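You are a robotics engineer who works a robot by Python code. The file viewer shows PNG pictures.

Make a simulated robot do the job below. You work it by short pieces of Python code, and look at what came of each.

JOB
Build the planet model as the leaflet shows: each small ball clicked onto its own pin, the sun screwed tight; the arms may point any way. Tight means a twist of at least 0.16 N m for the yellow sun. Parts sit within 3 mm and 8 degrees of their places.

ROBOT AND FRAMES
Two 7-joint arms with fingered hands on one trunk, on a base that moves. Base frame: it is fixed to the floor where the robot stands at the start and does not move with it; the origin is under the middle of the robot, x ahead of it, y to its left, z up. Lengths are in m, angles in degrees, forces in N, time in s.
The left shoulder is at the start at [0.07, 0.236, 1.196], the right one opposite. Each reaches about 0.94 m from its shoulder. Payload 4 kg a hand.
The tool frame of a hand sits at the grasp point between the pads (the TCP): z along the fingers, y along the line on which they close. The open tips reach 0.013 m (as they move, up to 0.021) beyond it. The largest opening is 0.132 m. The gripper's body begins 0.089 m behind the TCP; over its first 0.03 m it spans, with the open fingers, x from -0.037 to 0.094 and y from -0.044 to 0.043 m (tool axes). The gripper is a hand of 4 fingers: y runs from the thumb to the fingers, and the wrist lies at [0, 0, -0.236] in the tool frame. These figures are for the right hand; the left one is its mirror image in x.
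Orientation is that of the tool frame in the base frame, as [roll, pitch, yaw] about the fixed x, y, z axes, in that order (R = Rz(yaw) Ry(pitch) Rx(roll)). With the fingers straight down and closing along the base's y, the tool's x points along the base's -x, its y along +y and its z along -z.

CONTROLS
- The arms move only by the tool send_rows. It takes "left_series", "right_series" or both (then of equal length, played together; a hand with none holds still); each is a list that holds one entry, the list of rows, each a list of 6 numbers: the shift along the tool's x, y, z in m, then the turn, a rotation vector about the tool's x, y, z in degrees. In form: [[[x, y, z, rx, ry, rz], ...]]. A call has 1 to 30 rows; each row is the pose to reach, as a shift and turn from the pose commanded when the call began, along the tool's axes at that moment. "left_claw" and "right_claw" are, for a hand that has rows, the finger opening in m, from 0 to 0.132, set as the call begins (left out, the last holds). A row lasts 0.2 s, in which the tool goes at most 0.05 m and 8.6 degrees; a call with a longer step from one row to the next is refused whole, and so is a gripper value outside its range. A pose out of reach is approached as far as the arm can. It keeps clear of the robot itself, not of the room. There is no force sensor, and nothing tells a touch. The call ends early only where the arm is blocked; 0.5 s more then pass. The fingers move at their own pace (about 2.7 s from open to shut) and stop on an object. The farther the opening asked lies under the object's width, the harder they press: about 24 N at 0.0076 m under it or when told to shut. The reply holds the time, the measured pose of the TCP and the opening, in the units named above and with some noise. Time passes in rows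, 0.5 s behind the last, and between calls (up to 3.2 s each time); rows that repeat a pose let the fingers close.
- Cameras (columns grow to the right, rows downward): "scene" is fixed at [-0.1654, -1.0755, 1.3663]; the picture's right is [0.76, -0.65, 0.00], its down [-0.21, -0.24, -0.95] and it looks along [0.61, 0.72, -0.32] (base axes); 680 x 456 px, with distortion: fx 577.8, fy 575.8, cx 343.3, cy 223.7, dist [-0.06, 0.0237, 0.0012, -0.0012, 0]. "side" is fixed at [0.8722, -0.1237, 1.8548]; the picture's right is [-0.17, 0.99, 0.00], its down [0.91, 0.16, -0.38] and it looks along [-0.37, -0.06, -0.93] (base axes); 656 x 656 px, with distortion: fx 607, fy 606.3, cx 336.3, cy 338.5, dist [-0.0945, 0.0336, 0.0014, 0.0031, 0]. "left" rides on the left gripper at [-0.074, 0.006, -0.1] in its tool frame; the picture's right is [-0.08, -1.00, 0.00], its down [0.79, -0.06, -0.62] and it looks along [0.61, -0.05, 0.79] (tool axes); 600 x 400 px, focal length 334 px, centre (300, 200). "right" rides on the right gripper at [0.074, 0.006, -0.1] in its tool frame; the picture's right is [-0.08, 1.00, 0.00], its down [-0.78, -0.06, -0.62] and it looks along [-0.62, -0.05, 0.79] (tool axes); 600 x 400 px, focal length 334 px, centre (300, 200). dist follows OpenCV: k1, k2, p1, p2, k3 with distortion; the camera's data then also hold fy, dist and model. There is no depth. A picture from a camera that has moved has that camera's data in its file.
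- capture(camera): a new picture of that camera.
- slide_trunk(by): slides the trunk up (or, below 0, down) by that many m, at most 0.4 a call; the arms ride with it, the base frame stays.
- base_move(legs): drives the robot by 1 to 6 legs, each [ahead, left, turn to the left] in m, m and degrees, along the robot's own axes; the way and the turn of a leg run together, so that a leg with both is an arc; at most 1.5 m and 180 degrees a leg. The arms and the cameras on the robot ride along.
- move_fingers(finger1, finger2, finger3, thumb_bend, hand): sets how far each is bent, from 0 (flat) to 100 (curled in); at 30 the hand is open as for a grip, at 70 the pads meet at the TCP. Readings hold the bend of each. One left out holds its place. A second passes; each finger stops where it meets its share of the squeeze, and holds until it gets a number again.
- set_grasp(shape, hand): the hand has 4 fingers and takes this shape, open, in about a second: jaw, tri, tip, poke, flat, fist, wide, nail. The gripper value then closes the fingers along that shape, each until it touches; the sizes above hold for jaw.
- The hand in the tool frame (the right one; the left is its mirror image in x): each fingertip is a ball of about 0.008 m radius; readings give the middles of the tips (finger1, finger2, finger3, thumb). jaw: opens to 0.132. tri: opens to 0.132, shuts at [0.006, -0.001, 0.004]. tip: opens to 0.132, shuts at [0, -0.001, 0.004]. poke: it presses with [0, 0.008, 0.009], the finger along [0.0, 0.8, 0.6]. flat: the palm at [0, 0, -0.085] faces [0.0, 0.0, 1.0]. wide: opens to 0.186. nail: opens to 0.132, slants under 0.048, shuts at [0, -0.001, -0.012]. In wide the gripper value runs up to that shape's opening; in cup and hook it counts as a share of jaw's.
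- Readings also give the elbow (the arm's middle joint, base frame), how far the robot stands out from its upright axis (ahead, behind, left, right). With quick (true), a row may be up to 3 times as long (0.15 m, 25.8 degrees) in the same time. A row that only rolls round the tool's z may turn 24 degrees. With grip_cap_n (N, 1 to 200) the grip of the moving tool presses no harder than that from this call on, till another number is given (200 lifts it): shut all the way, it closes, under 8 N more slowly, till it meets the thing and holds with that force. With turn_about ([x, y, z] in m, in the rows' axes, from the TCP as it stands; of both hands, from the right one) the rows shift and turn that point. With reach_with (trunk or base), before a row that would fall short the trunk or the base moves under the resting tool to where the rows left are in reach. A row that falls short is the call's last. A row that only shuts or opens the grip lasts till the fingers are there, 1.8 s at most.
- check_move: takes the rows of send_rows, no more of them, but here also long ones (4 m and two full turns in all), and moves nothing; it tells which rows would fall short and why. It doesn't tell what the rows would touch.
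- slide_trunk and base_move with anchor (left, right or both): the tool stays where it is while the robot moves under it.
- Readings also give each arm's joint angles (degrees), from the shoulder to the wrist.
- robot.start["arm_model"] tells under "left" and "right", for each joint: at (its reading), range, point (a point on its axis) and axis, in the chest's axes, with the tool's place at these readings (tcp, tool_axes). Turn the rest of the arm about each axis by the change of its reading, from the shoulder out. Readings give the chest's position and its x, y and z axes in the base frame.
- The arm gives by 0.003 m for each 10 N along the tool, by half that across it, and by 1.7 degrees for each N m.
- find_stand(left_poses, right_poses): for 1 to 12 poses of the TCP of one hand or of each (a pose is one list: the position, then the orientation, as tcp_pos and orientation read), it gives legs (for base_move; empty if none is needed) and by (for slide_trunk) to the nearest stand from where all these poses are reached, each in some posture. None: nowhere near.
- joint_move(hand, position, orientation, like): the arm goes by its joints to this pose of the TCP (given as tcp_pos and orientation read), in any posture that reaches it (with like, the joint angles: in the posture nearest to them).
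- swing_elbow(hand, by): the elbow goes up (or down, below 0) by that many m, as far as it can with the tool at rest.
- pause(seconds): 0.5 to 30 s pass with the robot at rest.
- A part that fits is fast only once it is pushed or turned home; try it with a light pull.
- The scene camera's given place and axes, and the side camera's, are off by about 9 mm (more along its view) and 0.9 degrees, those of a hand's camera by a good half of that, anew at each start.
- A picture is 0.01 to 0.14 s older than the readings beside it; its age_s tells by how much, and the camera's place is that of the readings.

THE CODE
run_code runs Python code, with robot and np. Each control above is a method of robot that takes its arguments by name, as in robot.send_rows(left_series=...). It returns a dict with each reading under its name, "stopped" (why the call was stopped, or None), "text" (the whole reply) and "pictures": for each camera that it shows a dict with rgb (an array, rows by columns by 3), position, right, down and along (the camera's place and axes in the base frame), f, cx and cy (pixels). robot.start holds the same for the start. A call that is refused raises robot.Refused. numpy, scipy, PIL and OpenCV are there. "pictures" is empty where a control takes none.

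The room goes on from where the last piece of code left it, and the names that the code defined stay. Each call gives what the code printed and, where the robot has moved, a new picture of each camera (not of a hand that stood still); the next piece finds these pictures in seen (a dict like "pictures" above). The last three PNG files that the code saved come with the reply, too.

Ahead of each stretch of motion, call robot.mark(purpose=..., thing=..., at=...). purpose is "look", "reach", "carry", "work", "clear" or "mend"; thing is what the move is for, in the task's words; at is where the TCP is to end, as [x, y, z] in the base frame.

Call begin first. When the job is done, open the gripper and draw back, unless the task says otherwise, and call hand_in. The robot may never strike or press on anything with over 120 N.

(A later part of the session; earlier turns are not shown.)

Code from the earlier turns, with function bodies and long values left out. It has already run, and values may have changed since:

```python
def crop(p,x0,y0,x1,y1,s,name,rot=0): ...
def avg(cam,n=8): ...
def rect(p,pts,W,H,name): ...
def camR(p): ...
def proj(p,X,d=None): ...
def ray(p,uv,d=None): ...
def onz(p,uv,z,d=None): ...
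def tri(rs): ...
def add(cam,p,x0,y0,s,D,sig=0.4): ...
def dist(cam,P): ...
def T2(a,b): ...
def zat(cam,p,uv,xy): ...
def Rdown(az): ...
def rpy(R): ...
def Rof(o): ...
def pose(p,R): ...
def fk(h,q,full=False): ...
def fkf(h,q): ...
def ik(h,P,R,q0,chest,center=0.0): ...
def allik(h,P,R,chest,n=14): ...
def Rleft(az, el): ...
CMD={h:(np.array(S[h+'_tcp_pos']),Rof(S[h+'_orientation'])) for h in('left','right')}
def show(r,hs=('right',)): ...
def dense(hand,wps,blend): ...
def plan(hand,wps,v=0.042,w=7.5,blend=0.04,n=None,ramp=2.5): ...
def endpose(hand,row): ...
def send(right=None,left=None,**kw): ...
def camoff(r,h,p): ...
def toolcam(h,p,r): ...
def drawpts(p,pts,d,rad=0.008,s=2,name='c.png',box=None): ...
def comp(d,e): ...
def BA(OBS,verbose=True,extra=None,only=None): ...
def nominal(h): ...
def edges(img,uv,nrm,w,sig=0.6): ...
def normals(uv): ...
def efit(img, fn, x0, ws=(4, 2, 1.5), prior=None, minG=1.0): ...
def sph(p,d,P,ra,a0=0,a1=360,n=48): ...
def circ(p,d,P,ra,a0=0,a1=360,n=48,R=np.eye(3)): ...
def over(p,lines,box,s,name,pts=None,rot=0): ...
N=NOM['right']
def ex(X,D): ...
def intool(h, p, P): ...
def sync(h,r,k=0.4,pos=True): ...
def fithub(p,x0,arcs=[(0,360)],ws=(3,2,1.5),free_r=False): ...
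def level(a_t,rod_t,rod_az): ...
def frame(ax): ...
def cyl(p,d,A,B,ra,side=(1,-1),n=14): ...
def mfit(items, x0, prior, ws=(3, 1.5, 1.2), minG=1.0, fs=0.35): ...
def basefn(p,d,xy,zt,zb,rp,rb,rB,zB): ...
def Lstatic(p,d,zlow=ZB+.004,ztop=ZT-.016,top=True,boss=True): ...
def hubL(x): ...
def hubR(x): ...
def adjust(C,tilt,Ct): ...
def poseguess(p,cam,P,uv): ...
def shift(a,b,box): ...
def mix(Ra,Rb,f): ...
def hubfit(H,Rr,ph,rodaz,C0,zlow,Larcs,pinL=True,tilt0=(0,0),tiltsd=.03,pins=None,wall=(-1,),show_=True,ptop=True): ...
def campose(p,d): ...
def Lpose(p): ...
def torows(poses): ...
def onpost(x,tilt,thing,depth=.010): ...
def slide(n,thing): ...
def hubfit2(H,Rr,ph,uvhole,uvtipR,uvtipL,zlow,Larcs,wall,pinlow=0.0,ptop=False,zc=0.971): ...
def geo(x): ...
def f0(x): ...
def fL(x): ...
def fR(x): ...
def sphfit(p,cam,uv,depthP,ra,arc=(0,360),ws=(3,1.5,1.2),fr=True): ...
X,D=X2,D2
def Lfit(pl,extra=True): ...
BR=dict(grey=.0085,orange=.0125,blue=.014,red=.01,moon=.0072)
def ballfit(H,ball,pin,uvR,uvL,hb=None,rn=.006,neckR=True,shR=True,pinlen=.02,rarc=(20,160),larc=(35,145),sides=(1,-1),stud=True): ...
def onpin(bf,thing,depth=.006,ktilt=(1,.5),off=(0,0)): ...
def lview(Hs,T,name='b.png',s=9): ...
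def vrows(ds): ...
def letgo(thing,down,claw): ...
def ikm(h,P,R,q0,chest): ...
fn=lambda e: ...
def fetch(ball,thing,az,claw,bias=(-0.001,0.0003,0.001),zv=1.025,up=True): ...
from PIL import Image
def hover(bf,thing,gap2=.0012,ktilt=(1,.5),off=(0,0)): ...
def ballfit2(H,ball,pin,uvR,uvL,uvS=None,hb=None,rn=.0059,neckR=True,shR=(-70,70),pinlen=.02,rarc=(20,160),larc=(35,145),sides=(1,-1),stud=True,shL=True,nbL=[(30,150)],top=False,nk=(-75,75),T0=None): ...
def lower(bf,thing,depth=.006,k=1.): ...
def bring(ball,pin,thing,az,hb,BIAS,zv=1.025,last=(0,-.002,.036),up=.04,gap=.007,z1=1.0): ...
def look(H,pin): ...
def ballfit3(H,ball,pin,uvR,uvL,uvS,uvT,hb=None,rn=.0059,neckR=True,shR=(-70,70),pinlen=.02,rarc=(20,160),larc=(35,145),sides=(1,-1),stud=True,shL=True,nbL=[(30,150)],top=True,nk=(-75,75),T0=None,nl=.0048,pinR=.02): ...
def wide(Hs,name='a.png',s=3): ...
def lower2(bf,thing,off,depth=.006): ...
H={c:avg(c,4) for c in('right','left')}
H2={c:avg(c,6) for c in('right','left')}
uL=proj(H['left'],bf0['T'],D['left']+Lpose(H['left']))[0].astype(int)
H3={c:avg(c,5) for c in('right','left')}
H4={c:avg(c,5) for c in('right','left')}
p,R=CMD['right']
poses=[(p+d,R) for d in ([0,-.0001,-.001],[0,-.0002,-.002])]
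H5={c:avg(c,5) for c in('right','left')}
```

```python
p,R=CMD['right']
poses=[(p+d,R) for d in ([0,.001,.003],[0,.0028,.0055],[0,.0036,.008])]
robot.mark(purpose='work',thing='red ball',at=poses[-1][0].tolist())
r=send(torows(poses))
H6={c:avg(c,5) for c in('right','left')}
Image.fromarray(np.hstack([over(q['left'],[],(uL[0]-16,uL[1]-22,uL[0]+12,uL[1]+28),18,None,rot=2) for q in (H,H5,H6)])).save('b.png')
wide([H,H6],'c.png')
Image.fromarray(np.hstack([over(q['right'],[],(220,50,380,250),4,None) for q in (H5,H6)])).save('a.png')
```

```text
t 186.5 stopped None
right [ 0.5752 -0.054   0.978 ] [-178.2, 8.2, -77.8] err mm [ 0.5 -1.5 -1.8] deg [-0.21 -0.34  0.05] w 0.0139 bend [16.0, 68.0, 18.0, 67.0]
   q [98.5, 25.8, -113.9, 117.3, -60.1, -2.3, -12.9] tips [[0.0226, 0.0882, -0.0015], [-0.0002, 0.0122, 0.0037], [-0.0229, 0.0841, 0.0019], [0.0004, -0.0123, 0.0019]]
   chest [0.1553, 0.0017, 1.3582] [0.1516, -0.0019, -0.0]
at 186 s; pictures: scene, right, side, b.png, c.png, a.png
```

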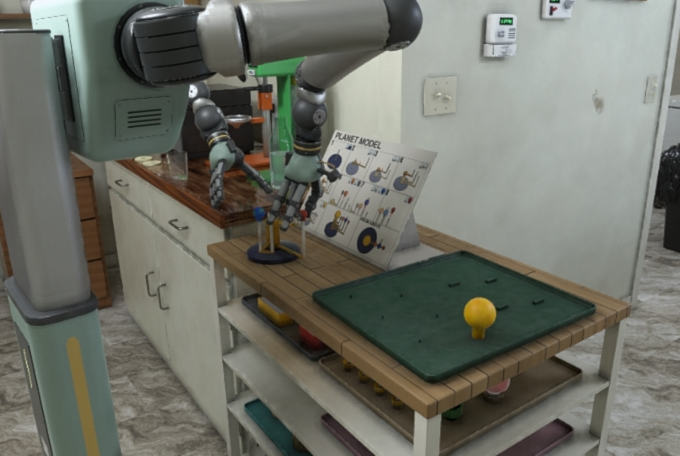

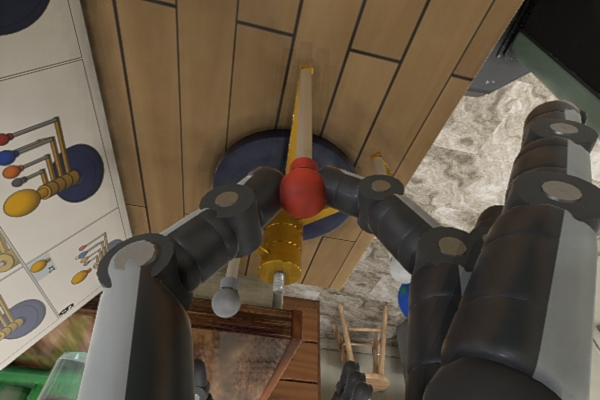

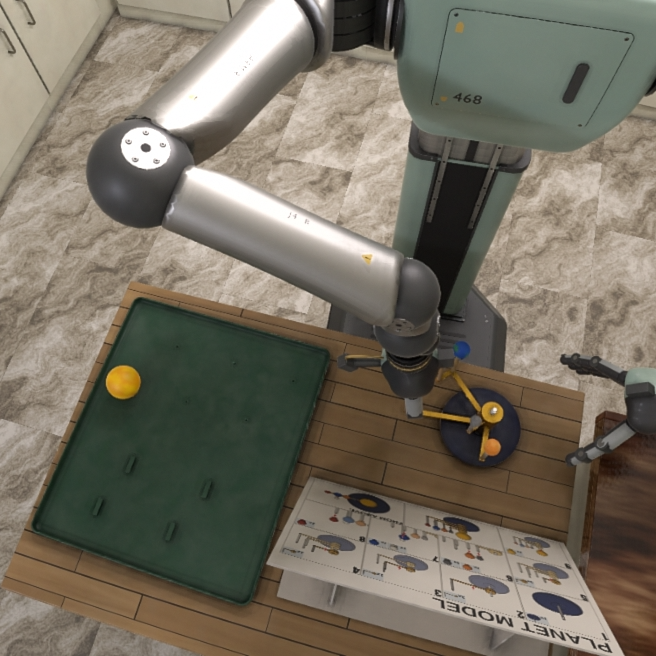

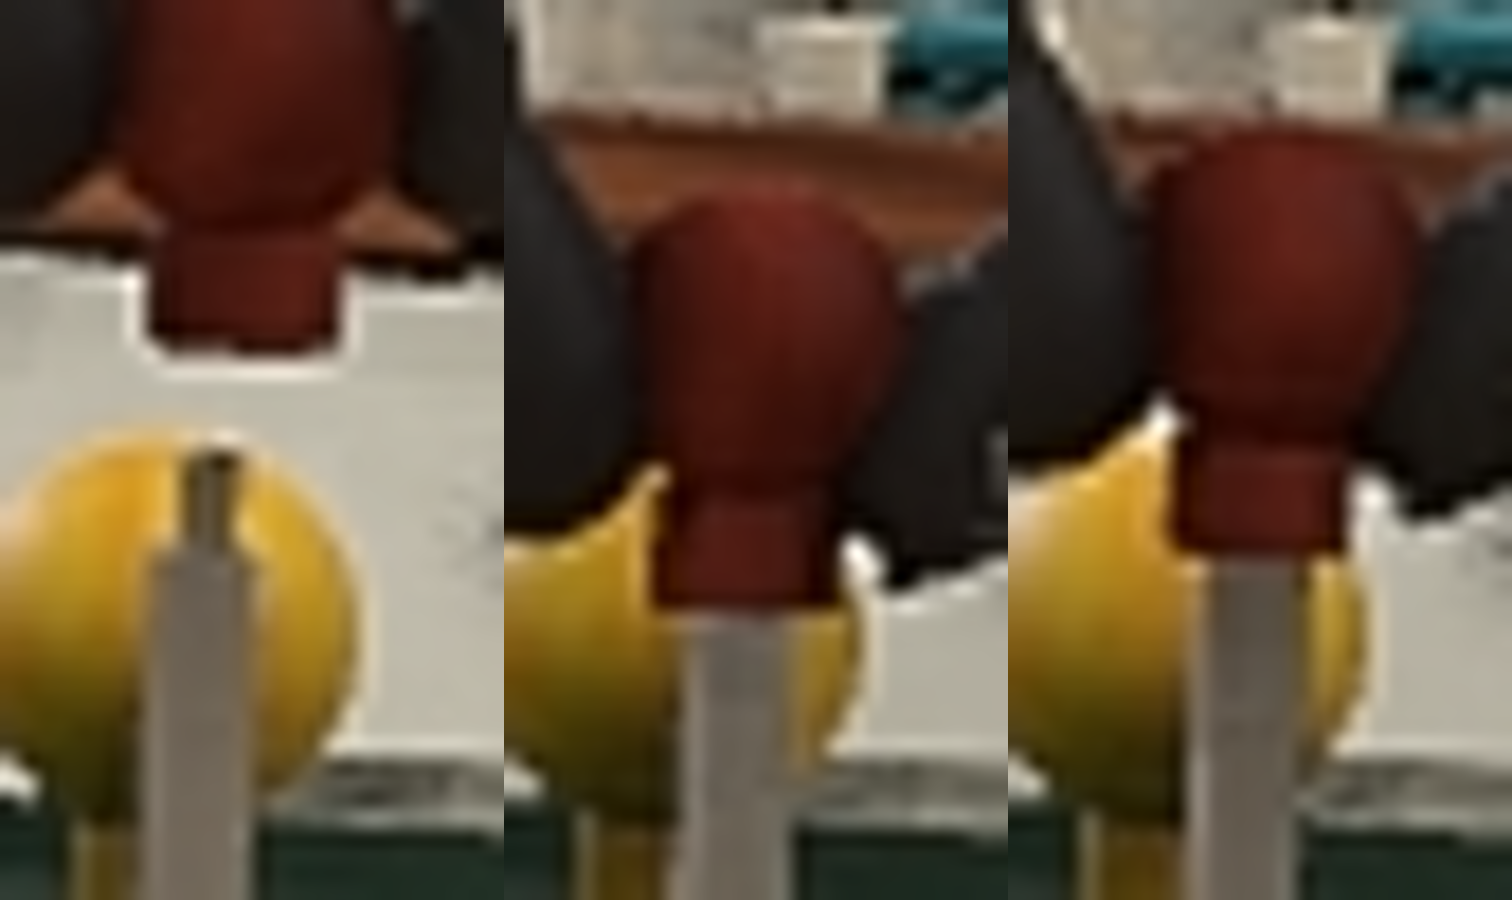

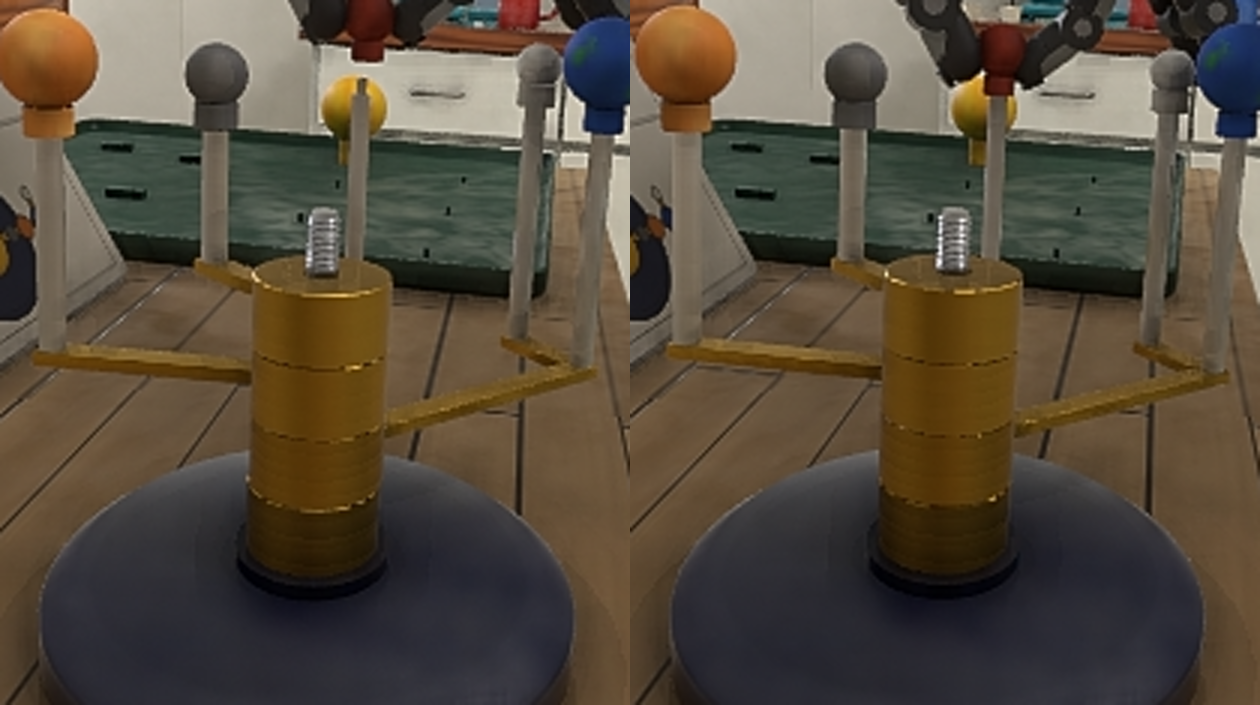

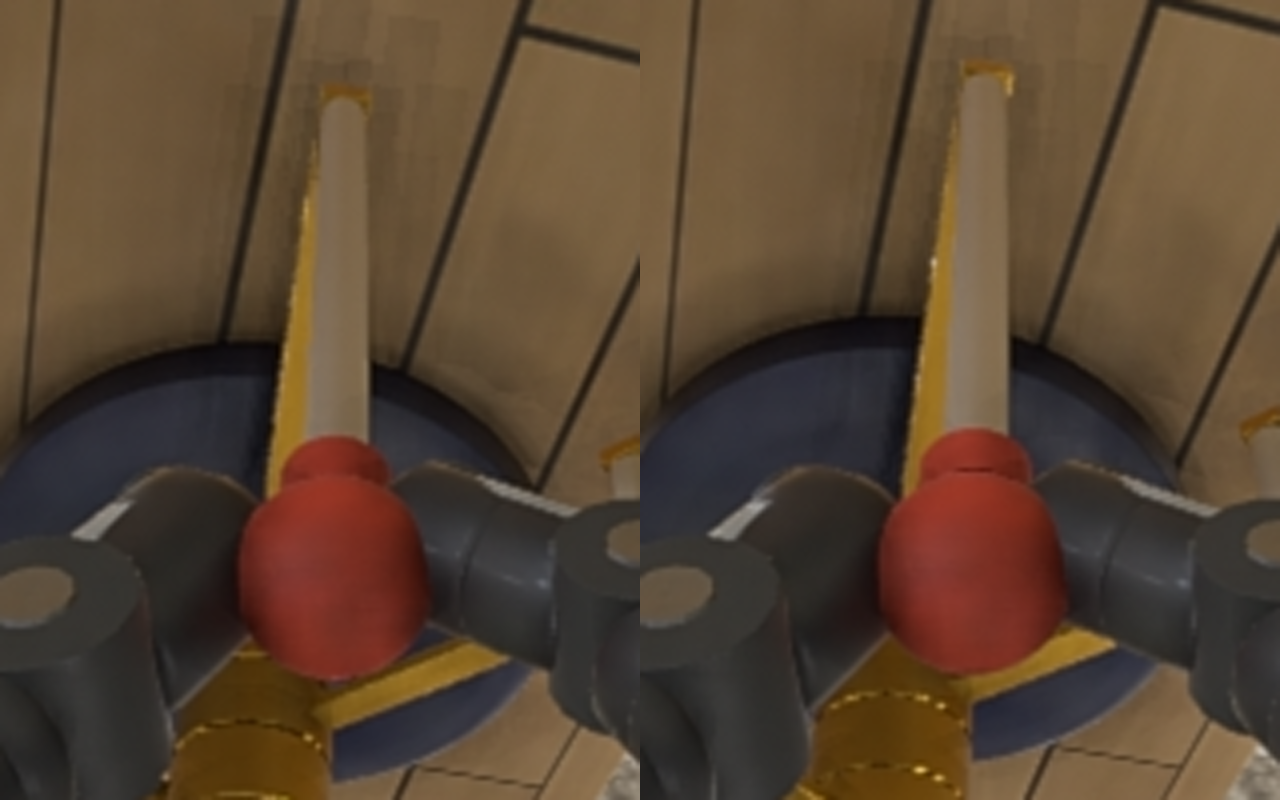

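```python
p,R=CMD['right']
poses=[(p+d,R) for d in ([0,.001,.0018],[0,.002,.0035])]
robot.mark(purpose='work',thing='red ball',at=poses[-1][0].tolist())
r=send(torows(poses))
H7={c:avg(c,5) for c in('right','left')}
Image.fromarray(np.hstack([over(q['left'],[],(uL[0]-16,uL[1]-22,uL[0]+12,uL[1]+28),18,None,rot=2) for q in (H,H6,H7)])).save('b.png')
wide([H6,H7],'c.png')
Image.fromarray(np.hstack([over(q['right'],[],(220,50,380,250),4,None) for q in (H6,H7)])).save('a.png')
```

```text
t 187.2 stopped None
right [ 0.5761 -0.0501  0.9807] [-178.2, 8.2, -77.8] err mm [ 1.4  0.4 -2.6] deg [-0.21 -0.34  0.05] w 0.0141 bend [16.0, 68.0, 18.0, 67.0]
   q [98.8, 25.5, -113.5, 117.3, -60.4, -1.9, -12.5] tips [[0.0226, 0.0882, -0.0015], [-0.0002, 0.0122, 0.0037], [-0.0229, 0.0841, 0.0019], [-0.0004, -0.0136, 0.0026]]
   chest [0.1557, 0.0029, 1.3589] [0.1516, -0.0019, -0.0]
at 187 s; pictures: scene, right, side, b.png, c.png, a.png
```

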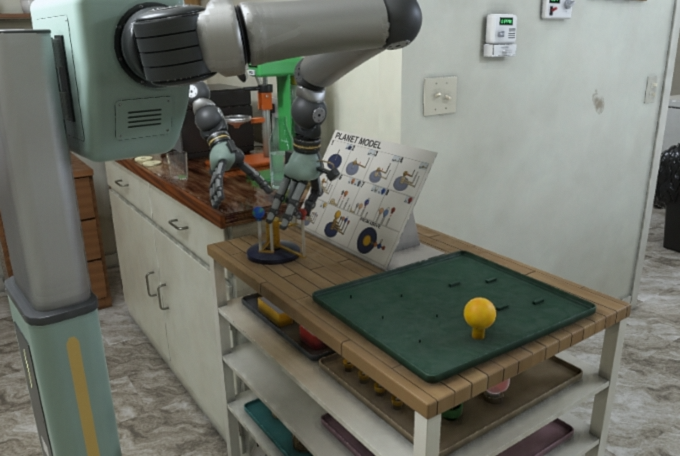

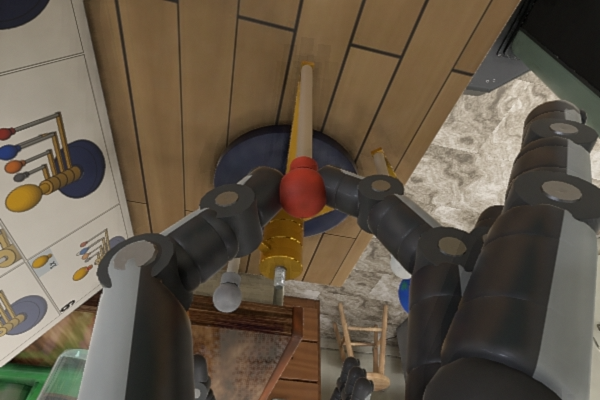

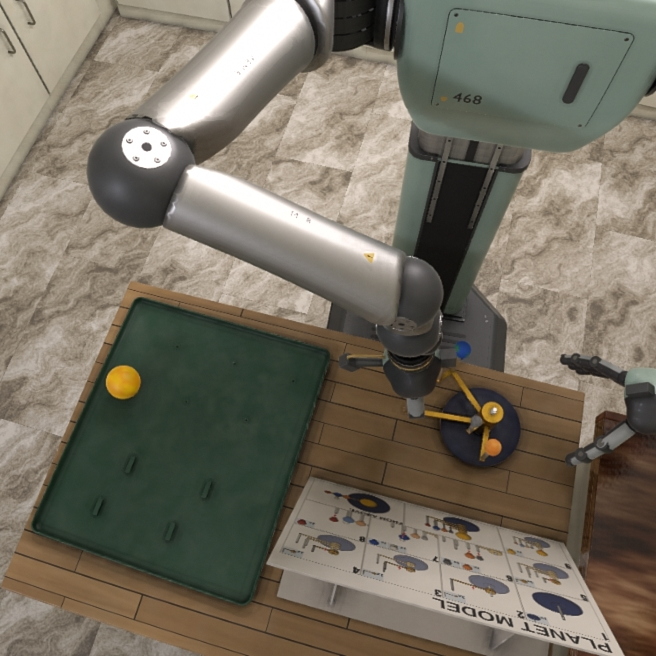

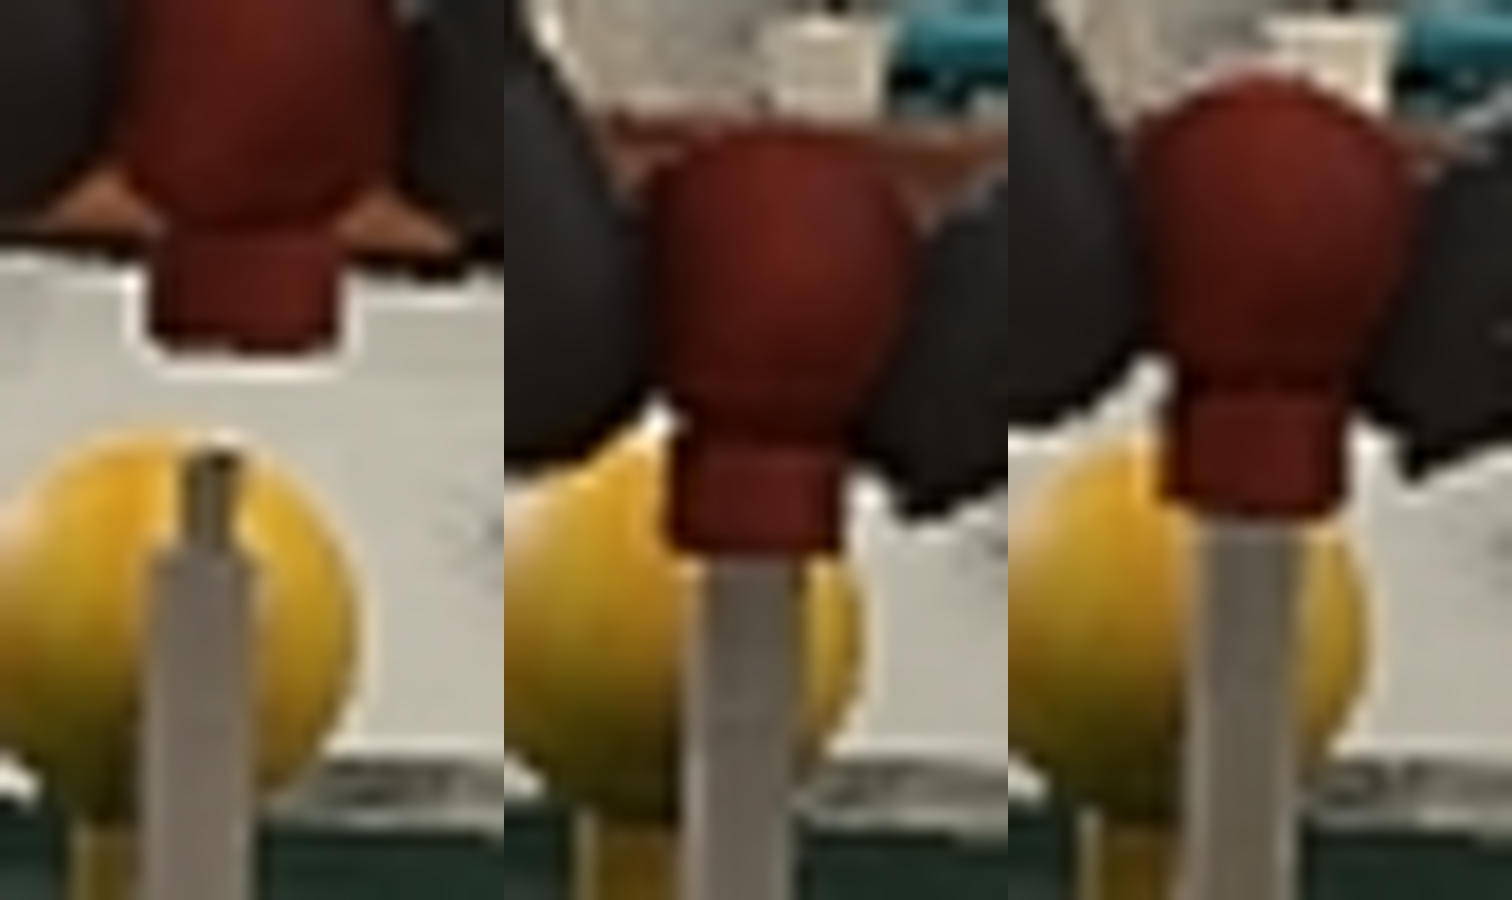

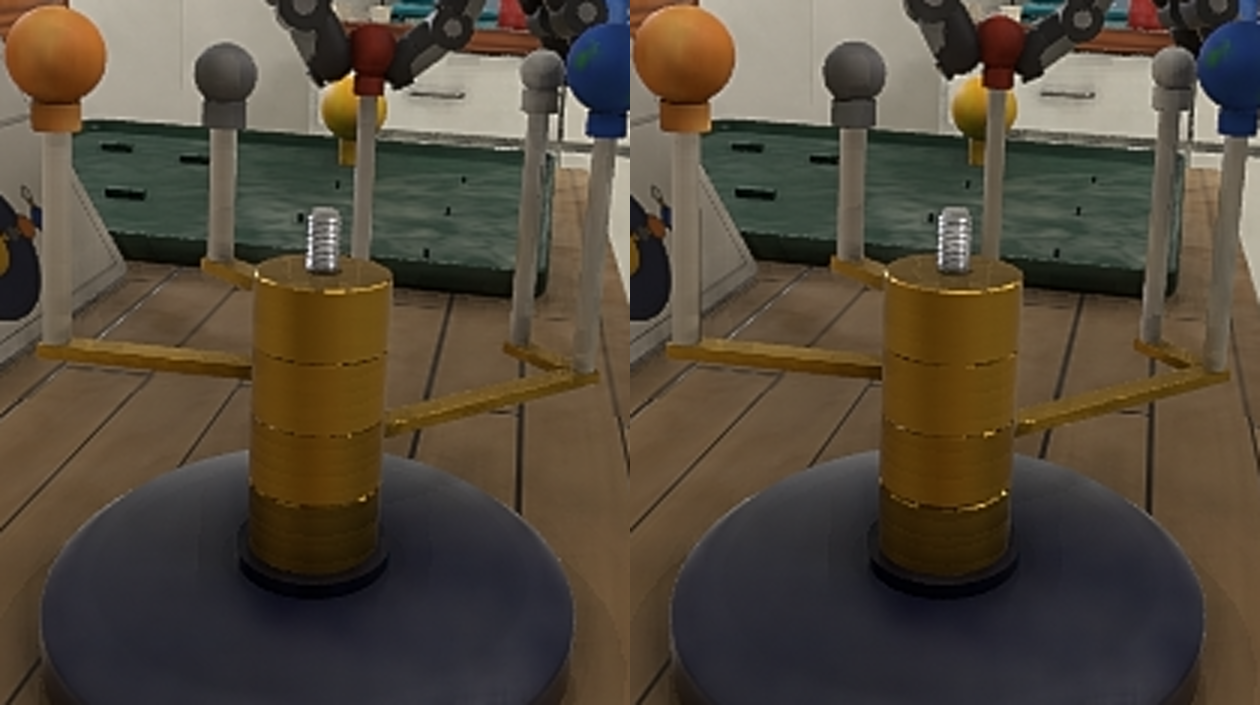

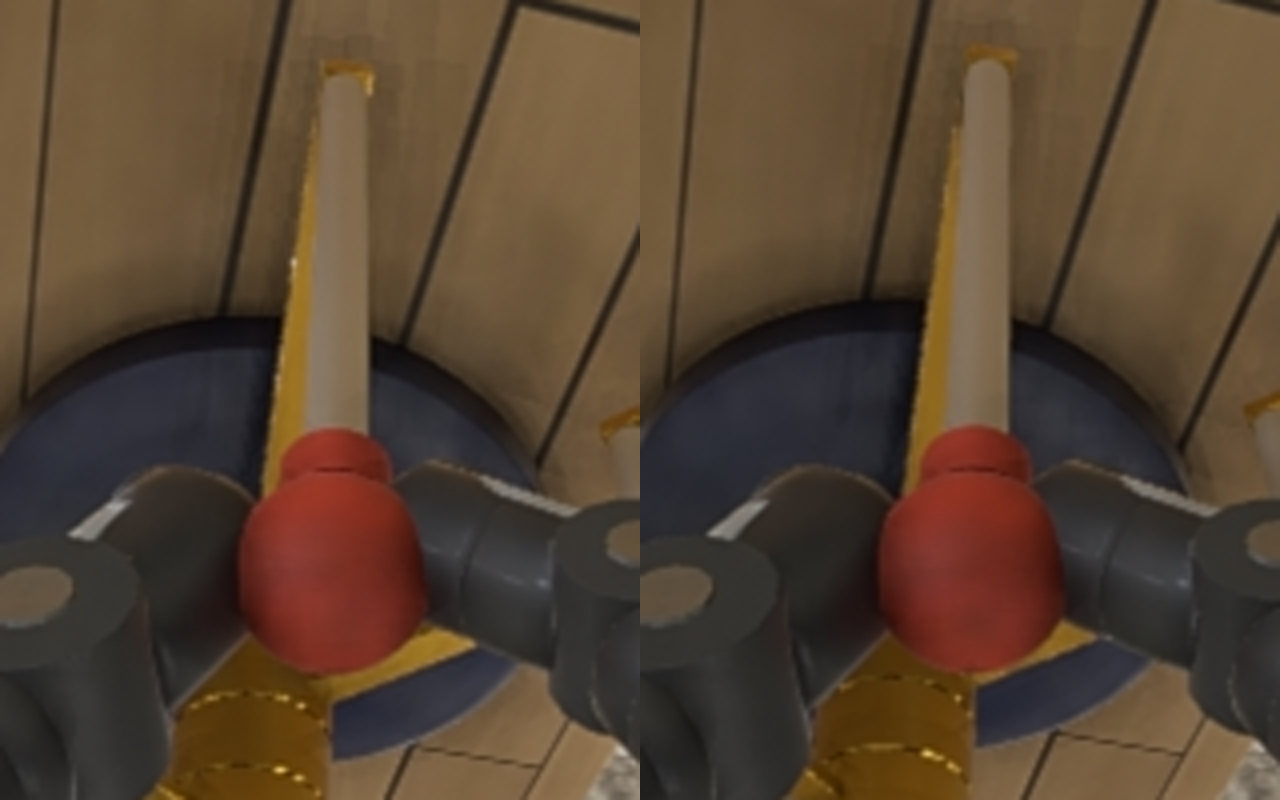

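```python
p,R=CMD['right']
robot.mark(purpose='clear',thing='red ball',at=(p+[0,0,.05]).tolist())
r=send(torows([(p+[0,-.002,-.004],R)]))
r=robot.set_grasp(shape='jaw',hand='right'); show(r,['right'])
BS=np.array([0,-.0005,.0165])
p,R=CMD['right']; Rg=Rdown(-15); Pg=X['sun']-Rg@BS+[-.0008,.0005,.0012]
wps=[(p+[0,-.004,.045],R),(np.r_[(p+(Pg-p)*.45)[:2],1.02],mix(R,Rg,.55)),(Pg+[0,.004,.075],Rg),(Pg+[0,0,.03],Rg),(Pg,Rg)]
rows=plan('right',wps,v=0.043,w=8,blend=[.025,.08,.05,.02],ramp=3)
print(robot.check_move(right_series=[rows])['text'].split('\n')[0]); print(np.round([p+R@np.array(q[:3]) for q in rows],3))
S=avg('side',2); Lp=avg('left',3); wide([H,Lp and {'left':Lp}],'c.png')
```

```text
t 187.8 stopped None
right [ 0.5759 -0.0545  0.9769] [-178.2, 8.3, -77.8] err mm [ 1.2 -2.  -2.4] deg [-0.11 -0.32  0.05] w 0.0141 bend [16.0, 68.0, 18.0, 67.0]
   q [98.5, 25.8, -113.8, 117.1, -60.1, -2.2, -13.2] tips [[0.0226, 0.0882, -0.0015], [-0.0002, 0.0122, 0.0037], [-0.0229, 0.0841, 0.0019], [-0.0004, -0.0136, 0.0026]]
   chest [0.1554, 0.0027, 1.359] [0.1516, -0.0019, -0.0]
t 188.7 stopped None
right [ 0.577  -0.0539  0.9778] [-178.2, 8.2, -77.9] err mm [ 2.3 -1.4 -1.5] deg [-0.21 -0.34 -0.05] w 0.1316 bend [29.0, 32.0, 29.0, 33.0]
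   q [98.5, 25.9, -113.8, 117.2, -60.2, -2.2, -13.1] tips [[0.0234, 0.0749, 0.0052], [-0.0001, 0.0699, 0.0072], [-0.0233, 0.0759, 0.0048], [-0.0001, -0.0693, 0.0061]]
   chest [0.1556, 0.0023, 1.3589] [0.1516, -0.002, -0.0]
every row is in reach
[[ 0.575 -0.053  0.986]
 [ 0.575 -0.055  1.006]
 [ 0.577 -0.081  1.024]
 [ 0.58  -0.121  1.023]
 [ 0.584 -0.162  1.022]
 [ 0.587 -0.202  1.021]
 [ 0.59  -0.243  1.019]
 [ 0.594 -0.283  1.016]
 [ 0.597 -0.323  1.011]
 [ 0.6   -0.364  1.006]
 [ 0.604 -0.404  1.   ]
 [ 0.607 -0.444  0.994]
 [ 0.61  -0.484  0.988]
 [ 0.613 -0.519  0.969]
 [ 0.613 -0.523  0.935]
 [ 0.613 -0.523  0.915]
 [ 0.613 -0.523  0.908]]
at 189 s; pictures: scene, right, side, c.png
```

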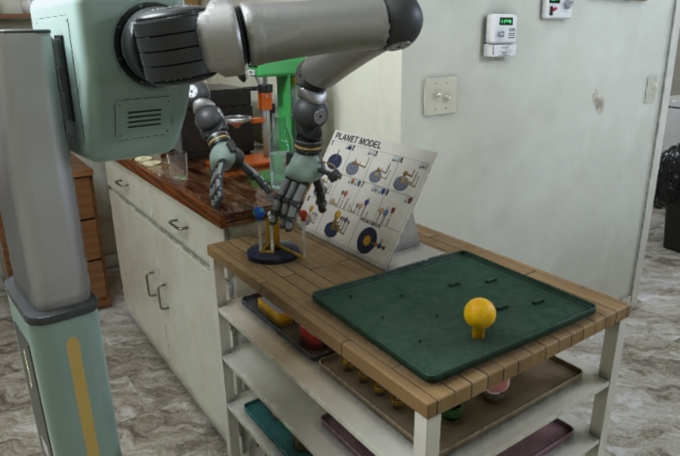

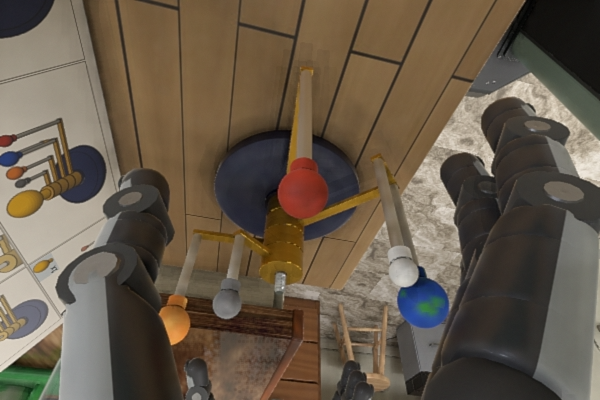

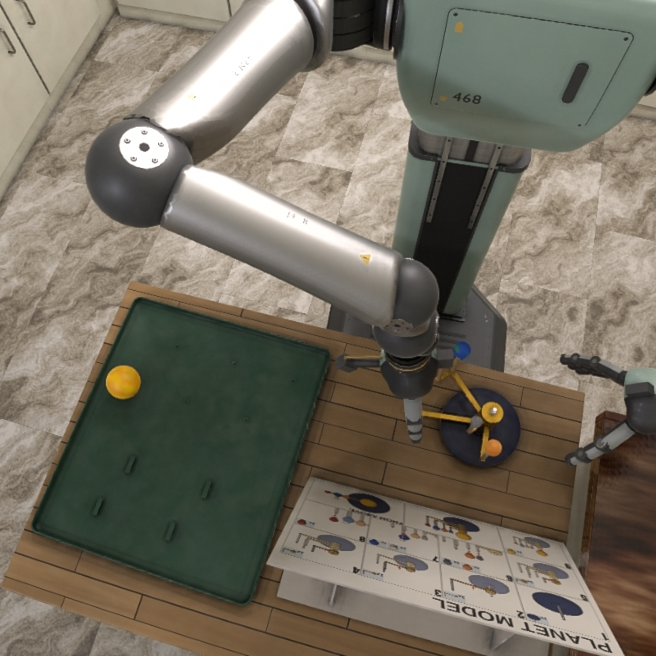

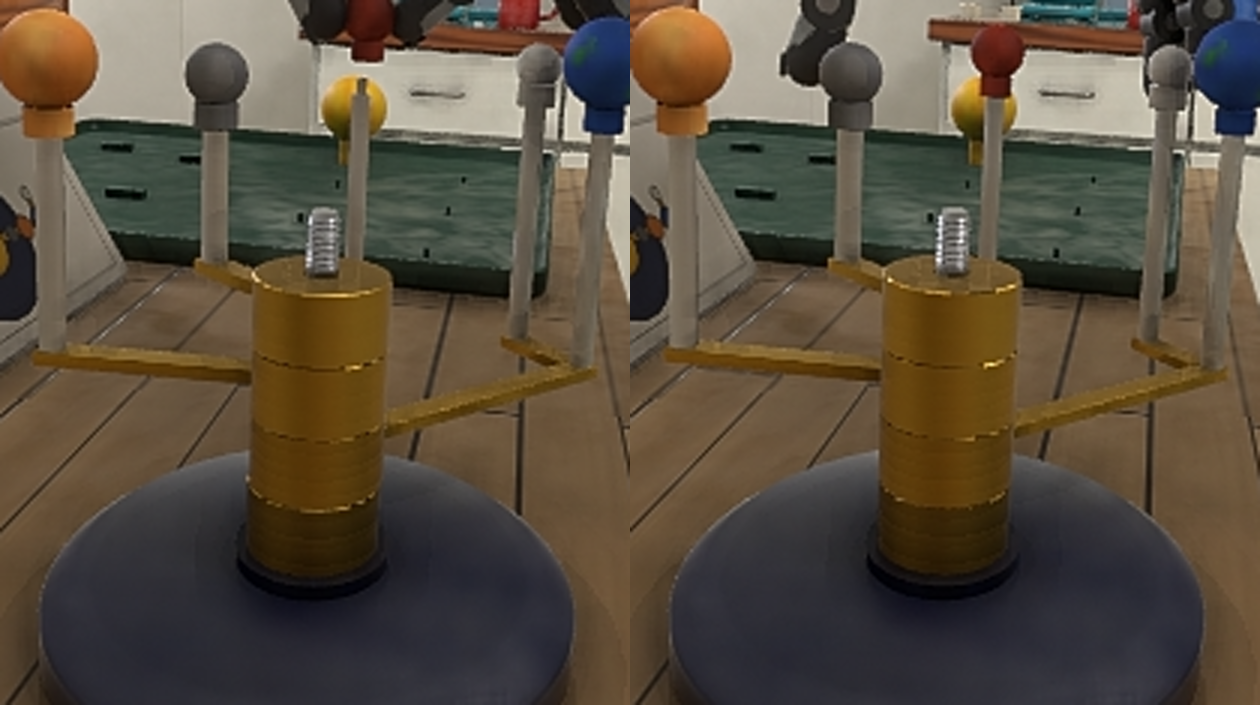

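```python
robot.mark(purpose='reach',thing='yellow sun',at=Pg.tolist())
r=send(rows,right_claw=.072)
G={c:avg(c,4) for c in('right','left')}
BR['sun']=.028
u0=proj(G['right'],X['sun'],D['right'])[0]; print(u0)
uv,ra,L,e=sphfit(G['right'],'right',tuple(u0),X['sun'],BR['sun'],(-180,180),ws=(7,3,1.5,1.2)); print('ball px',uv,'r',ra)
over(G['right'],L,(150,50,450,300),4,'a.png',e)
u=proj(G['left'],X['sun'],D['left']+Lpose(G['left']))[0].astype(int); crop(G['left'],u[0]-35,u[1]-25,u[0]+35,u[1]+40,14,'b.png',2)
print(N)
```

```text
t 193.2 stopped None
right [ 0.6119 -0.5245  0.9082] [179.9, -0.3, -15.2] err mm [-1.4 -1.5 -0.2] deg [-0.17 -0.26 -0.2 ] w 0.0723 bend [48.0, 48.0, 48.0, 48.0]
   q [98.4, 70.1, -128.0, 87.9, -59.7, 3.6, -147.0] tips [[0.0235, 0.0434, 0.0053], [0.0007, 0.0445, 0.0051], [-0.0227, 0.0425, 0.0049], [-0.0001, -0.0462, 0.004]]
   chest [0.1548, -0.0016, 1.3612] [0.1516, -0.0019, -0.0]
[296.4547 165.7666]
ball px [295.9675 168.5566] r 0.028066772994226743
{'position': array([ 0.074,  0.006, -0.1  ]), 'right': array([-0.0775,  0.997 ,  0.    ]), 'down': array([-0.7848, -0.061 , -0.6167]), 'along': array([-0.6148, -0.0478,  0.7872]), 'f': 333.9, 'cx': 300.0, 'cy': 200.0}
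at 193 s; pictures: scene, right, side, a.png, b.png
```

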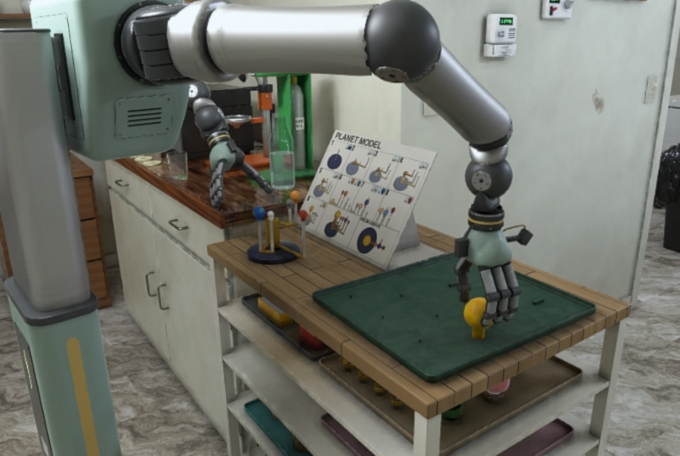

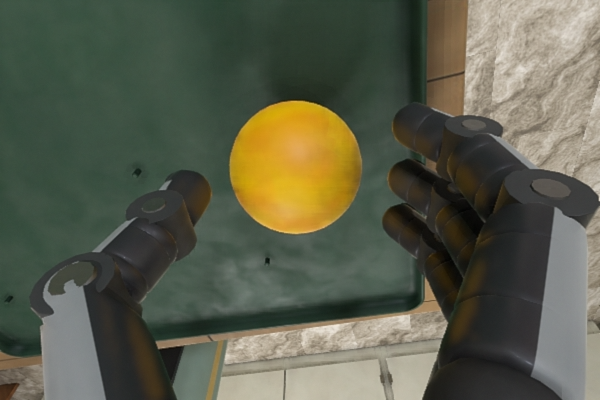

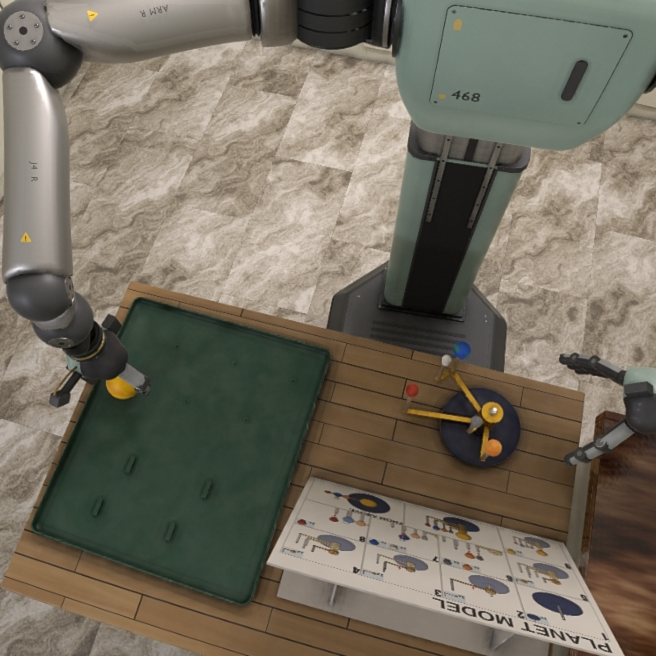

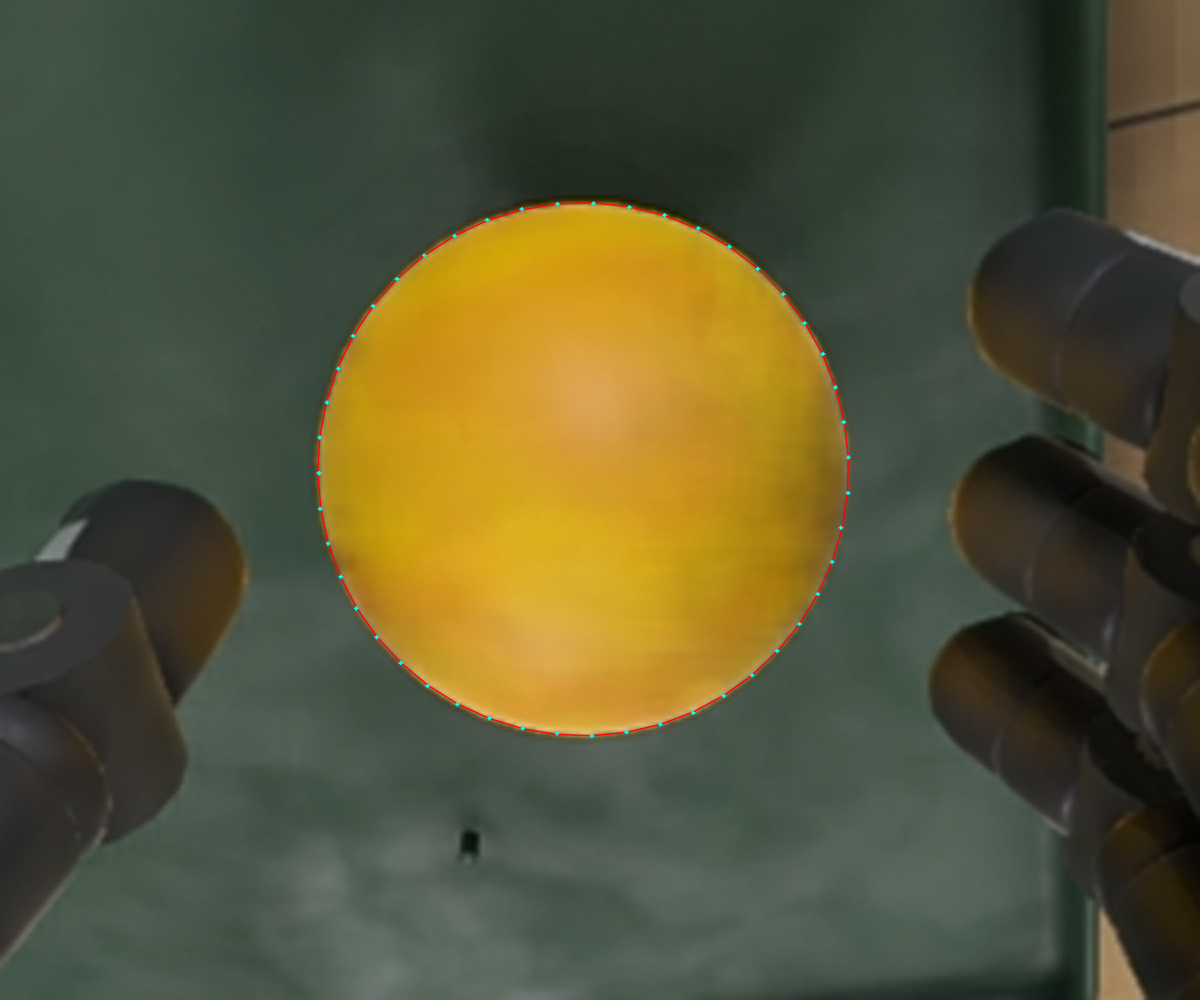

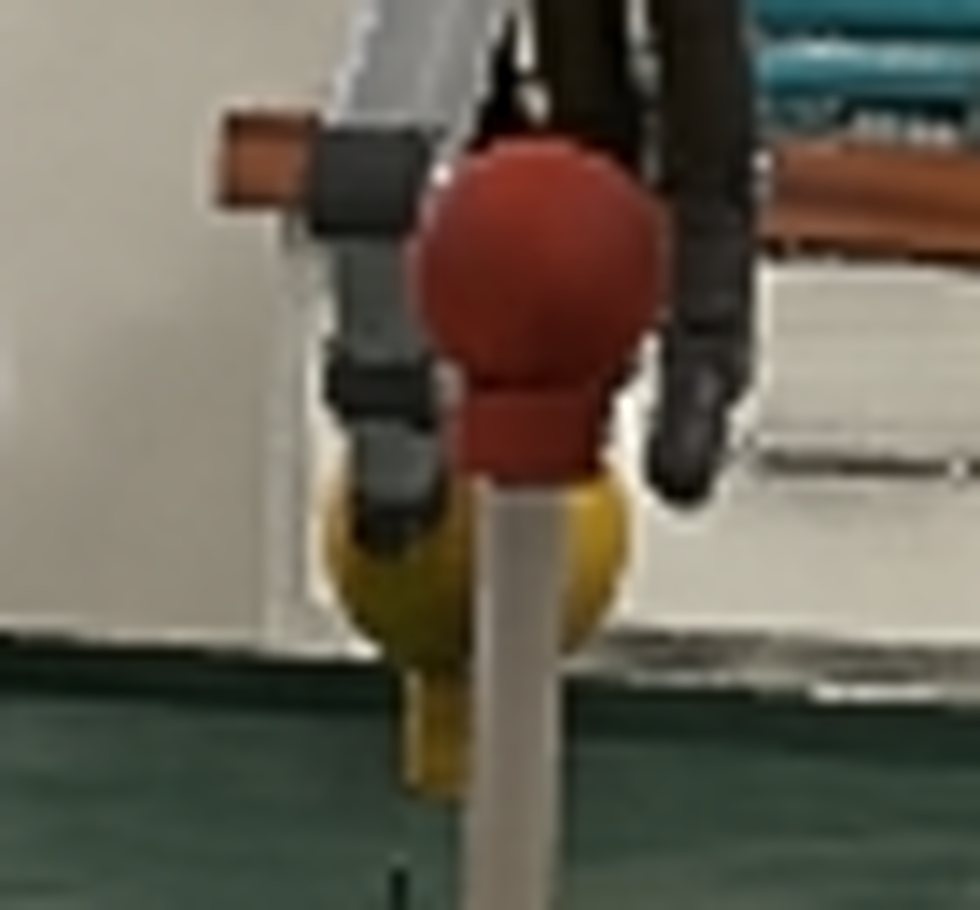

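```python
def suninhand(p,arcs=[(-180,180)],C0=(0,0,.017),rs=.028,name='a.png',fixz=None):
    q=dict(N); q['rgb']=p['rgb']
    for k in p:
        if k not in q: q[k]=p[k]
    fn=lambda x:[sph(q,D['right'],x,rs,*a,n=max(6,int((a[1]-a[0])/6))) for a in arcs]
    x,sd,E=mfit([(q,fn)],np.array(C0,float),np.array([.004,.004,fixz or .004]),ws=(7,3,1.5,1.2))
    if name: over(q,fn(x),(150,50,450,300),4,name,E[0])
    print('sun in tool mm',np.round(x*1000,2),'sd',np.round(sd*1000,2)); return x
print(proj(N,np.array([[0,-.024,.005],[0,.024,.005],[0,0,.005],[0,0,.0165]]),D['right']))
cs=suninhand(G['right'])
```

```text
[[239.3098 190.0094]
 [358.2044 182.9282]
 [298.2104 186.5014]
 [298.4853 171.0786]]
sun in tool mm [ 0.85 -1.03 17.29] sd [0.1  0.05 0.15]
at 193 s; pictures: a.png
```

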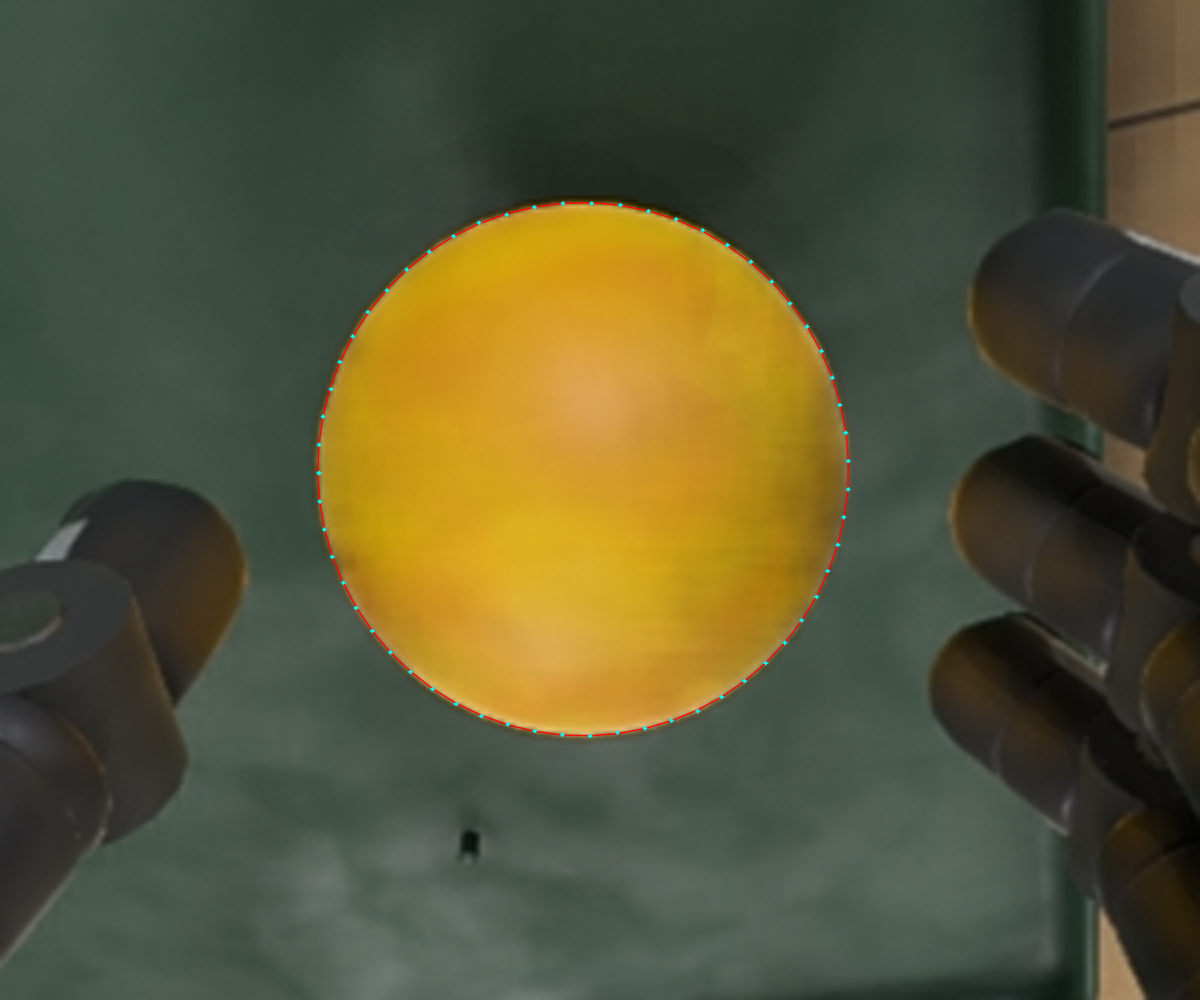

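```python
p,R=CMD['right']
robot.mark(purpose='reach',thing='yellow sun',at=(p+R@[.001,-.0004,.001]).tolist())
r=send([[.0011,-.0004,.001,0,0,0]]*8,right_claw=0.0,grip_cap_n=10)
G={c:avg(c,4) for c in('right','left')}
cs=suninhand(G['right'],arcs=[(-150,-70),(60,140)])
u=proj(G['left'],X['sun'],D['left']+Lpose(G['left']))[0].astype(int); crop(G['left'],u[0]-35,u[1]-25,u[0]+35,u[1]+40,14,'b.png',2)
```

```text
t 195.3 stopped None
right [ 0.6149 -0.5243  0.9093] [179.9, -0.3, -15.2] err mm [ 0.5 -1.4  1.9] deg [-0.17 -0.26 -0.2 ] w 0.039 bend [62.0, 56.0, 63.0, 56.0]
   q [98.2, 69.7, -128.0, 87.5, -59.5, 3.8, -147.0] tips [[0.0233, 0.0218, 0.0042], [-0.0001, 0.031, 0.0056], [-0.0228, 0.0198, 0.0069], [-0.0003, -0.0333, 0.0039]]
   chest [0.1548, -0.0015, 1.3612] [0.1516, -0.0019, -0.0]
sun in tool mm [-0.62 -1.62 16.36] sd [0.17 0.14 0.26]
at 195 s; pictures: scene, right, side, a.png, b.png
```

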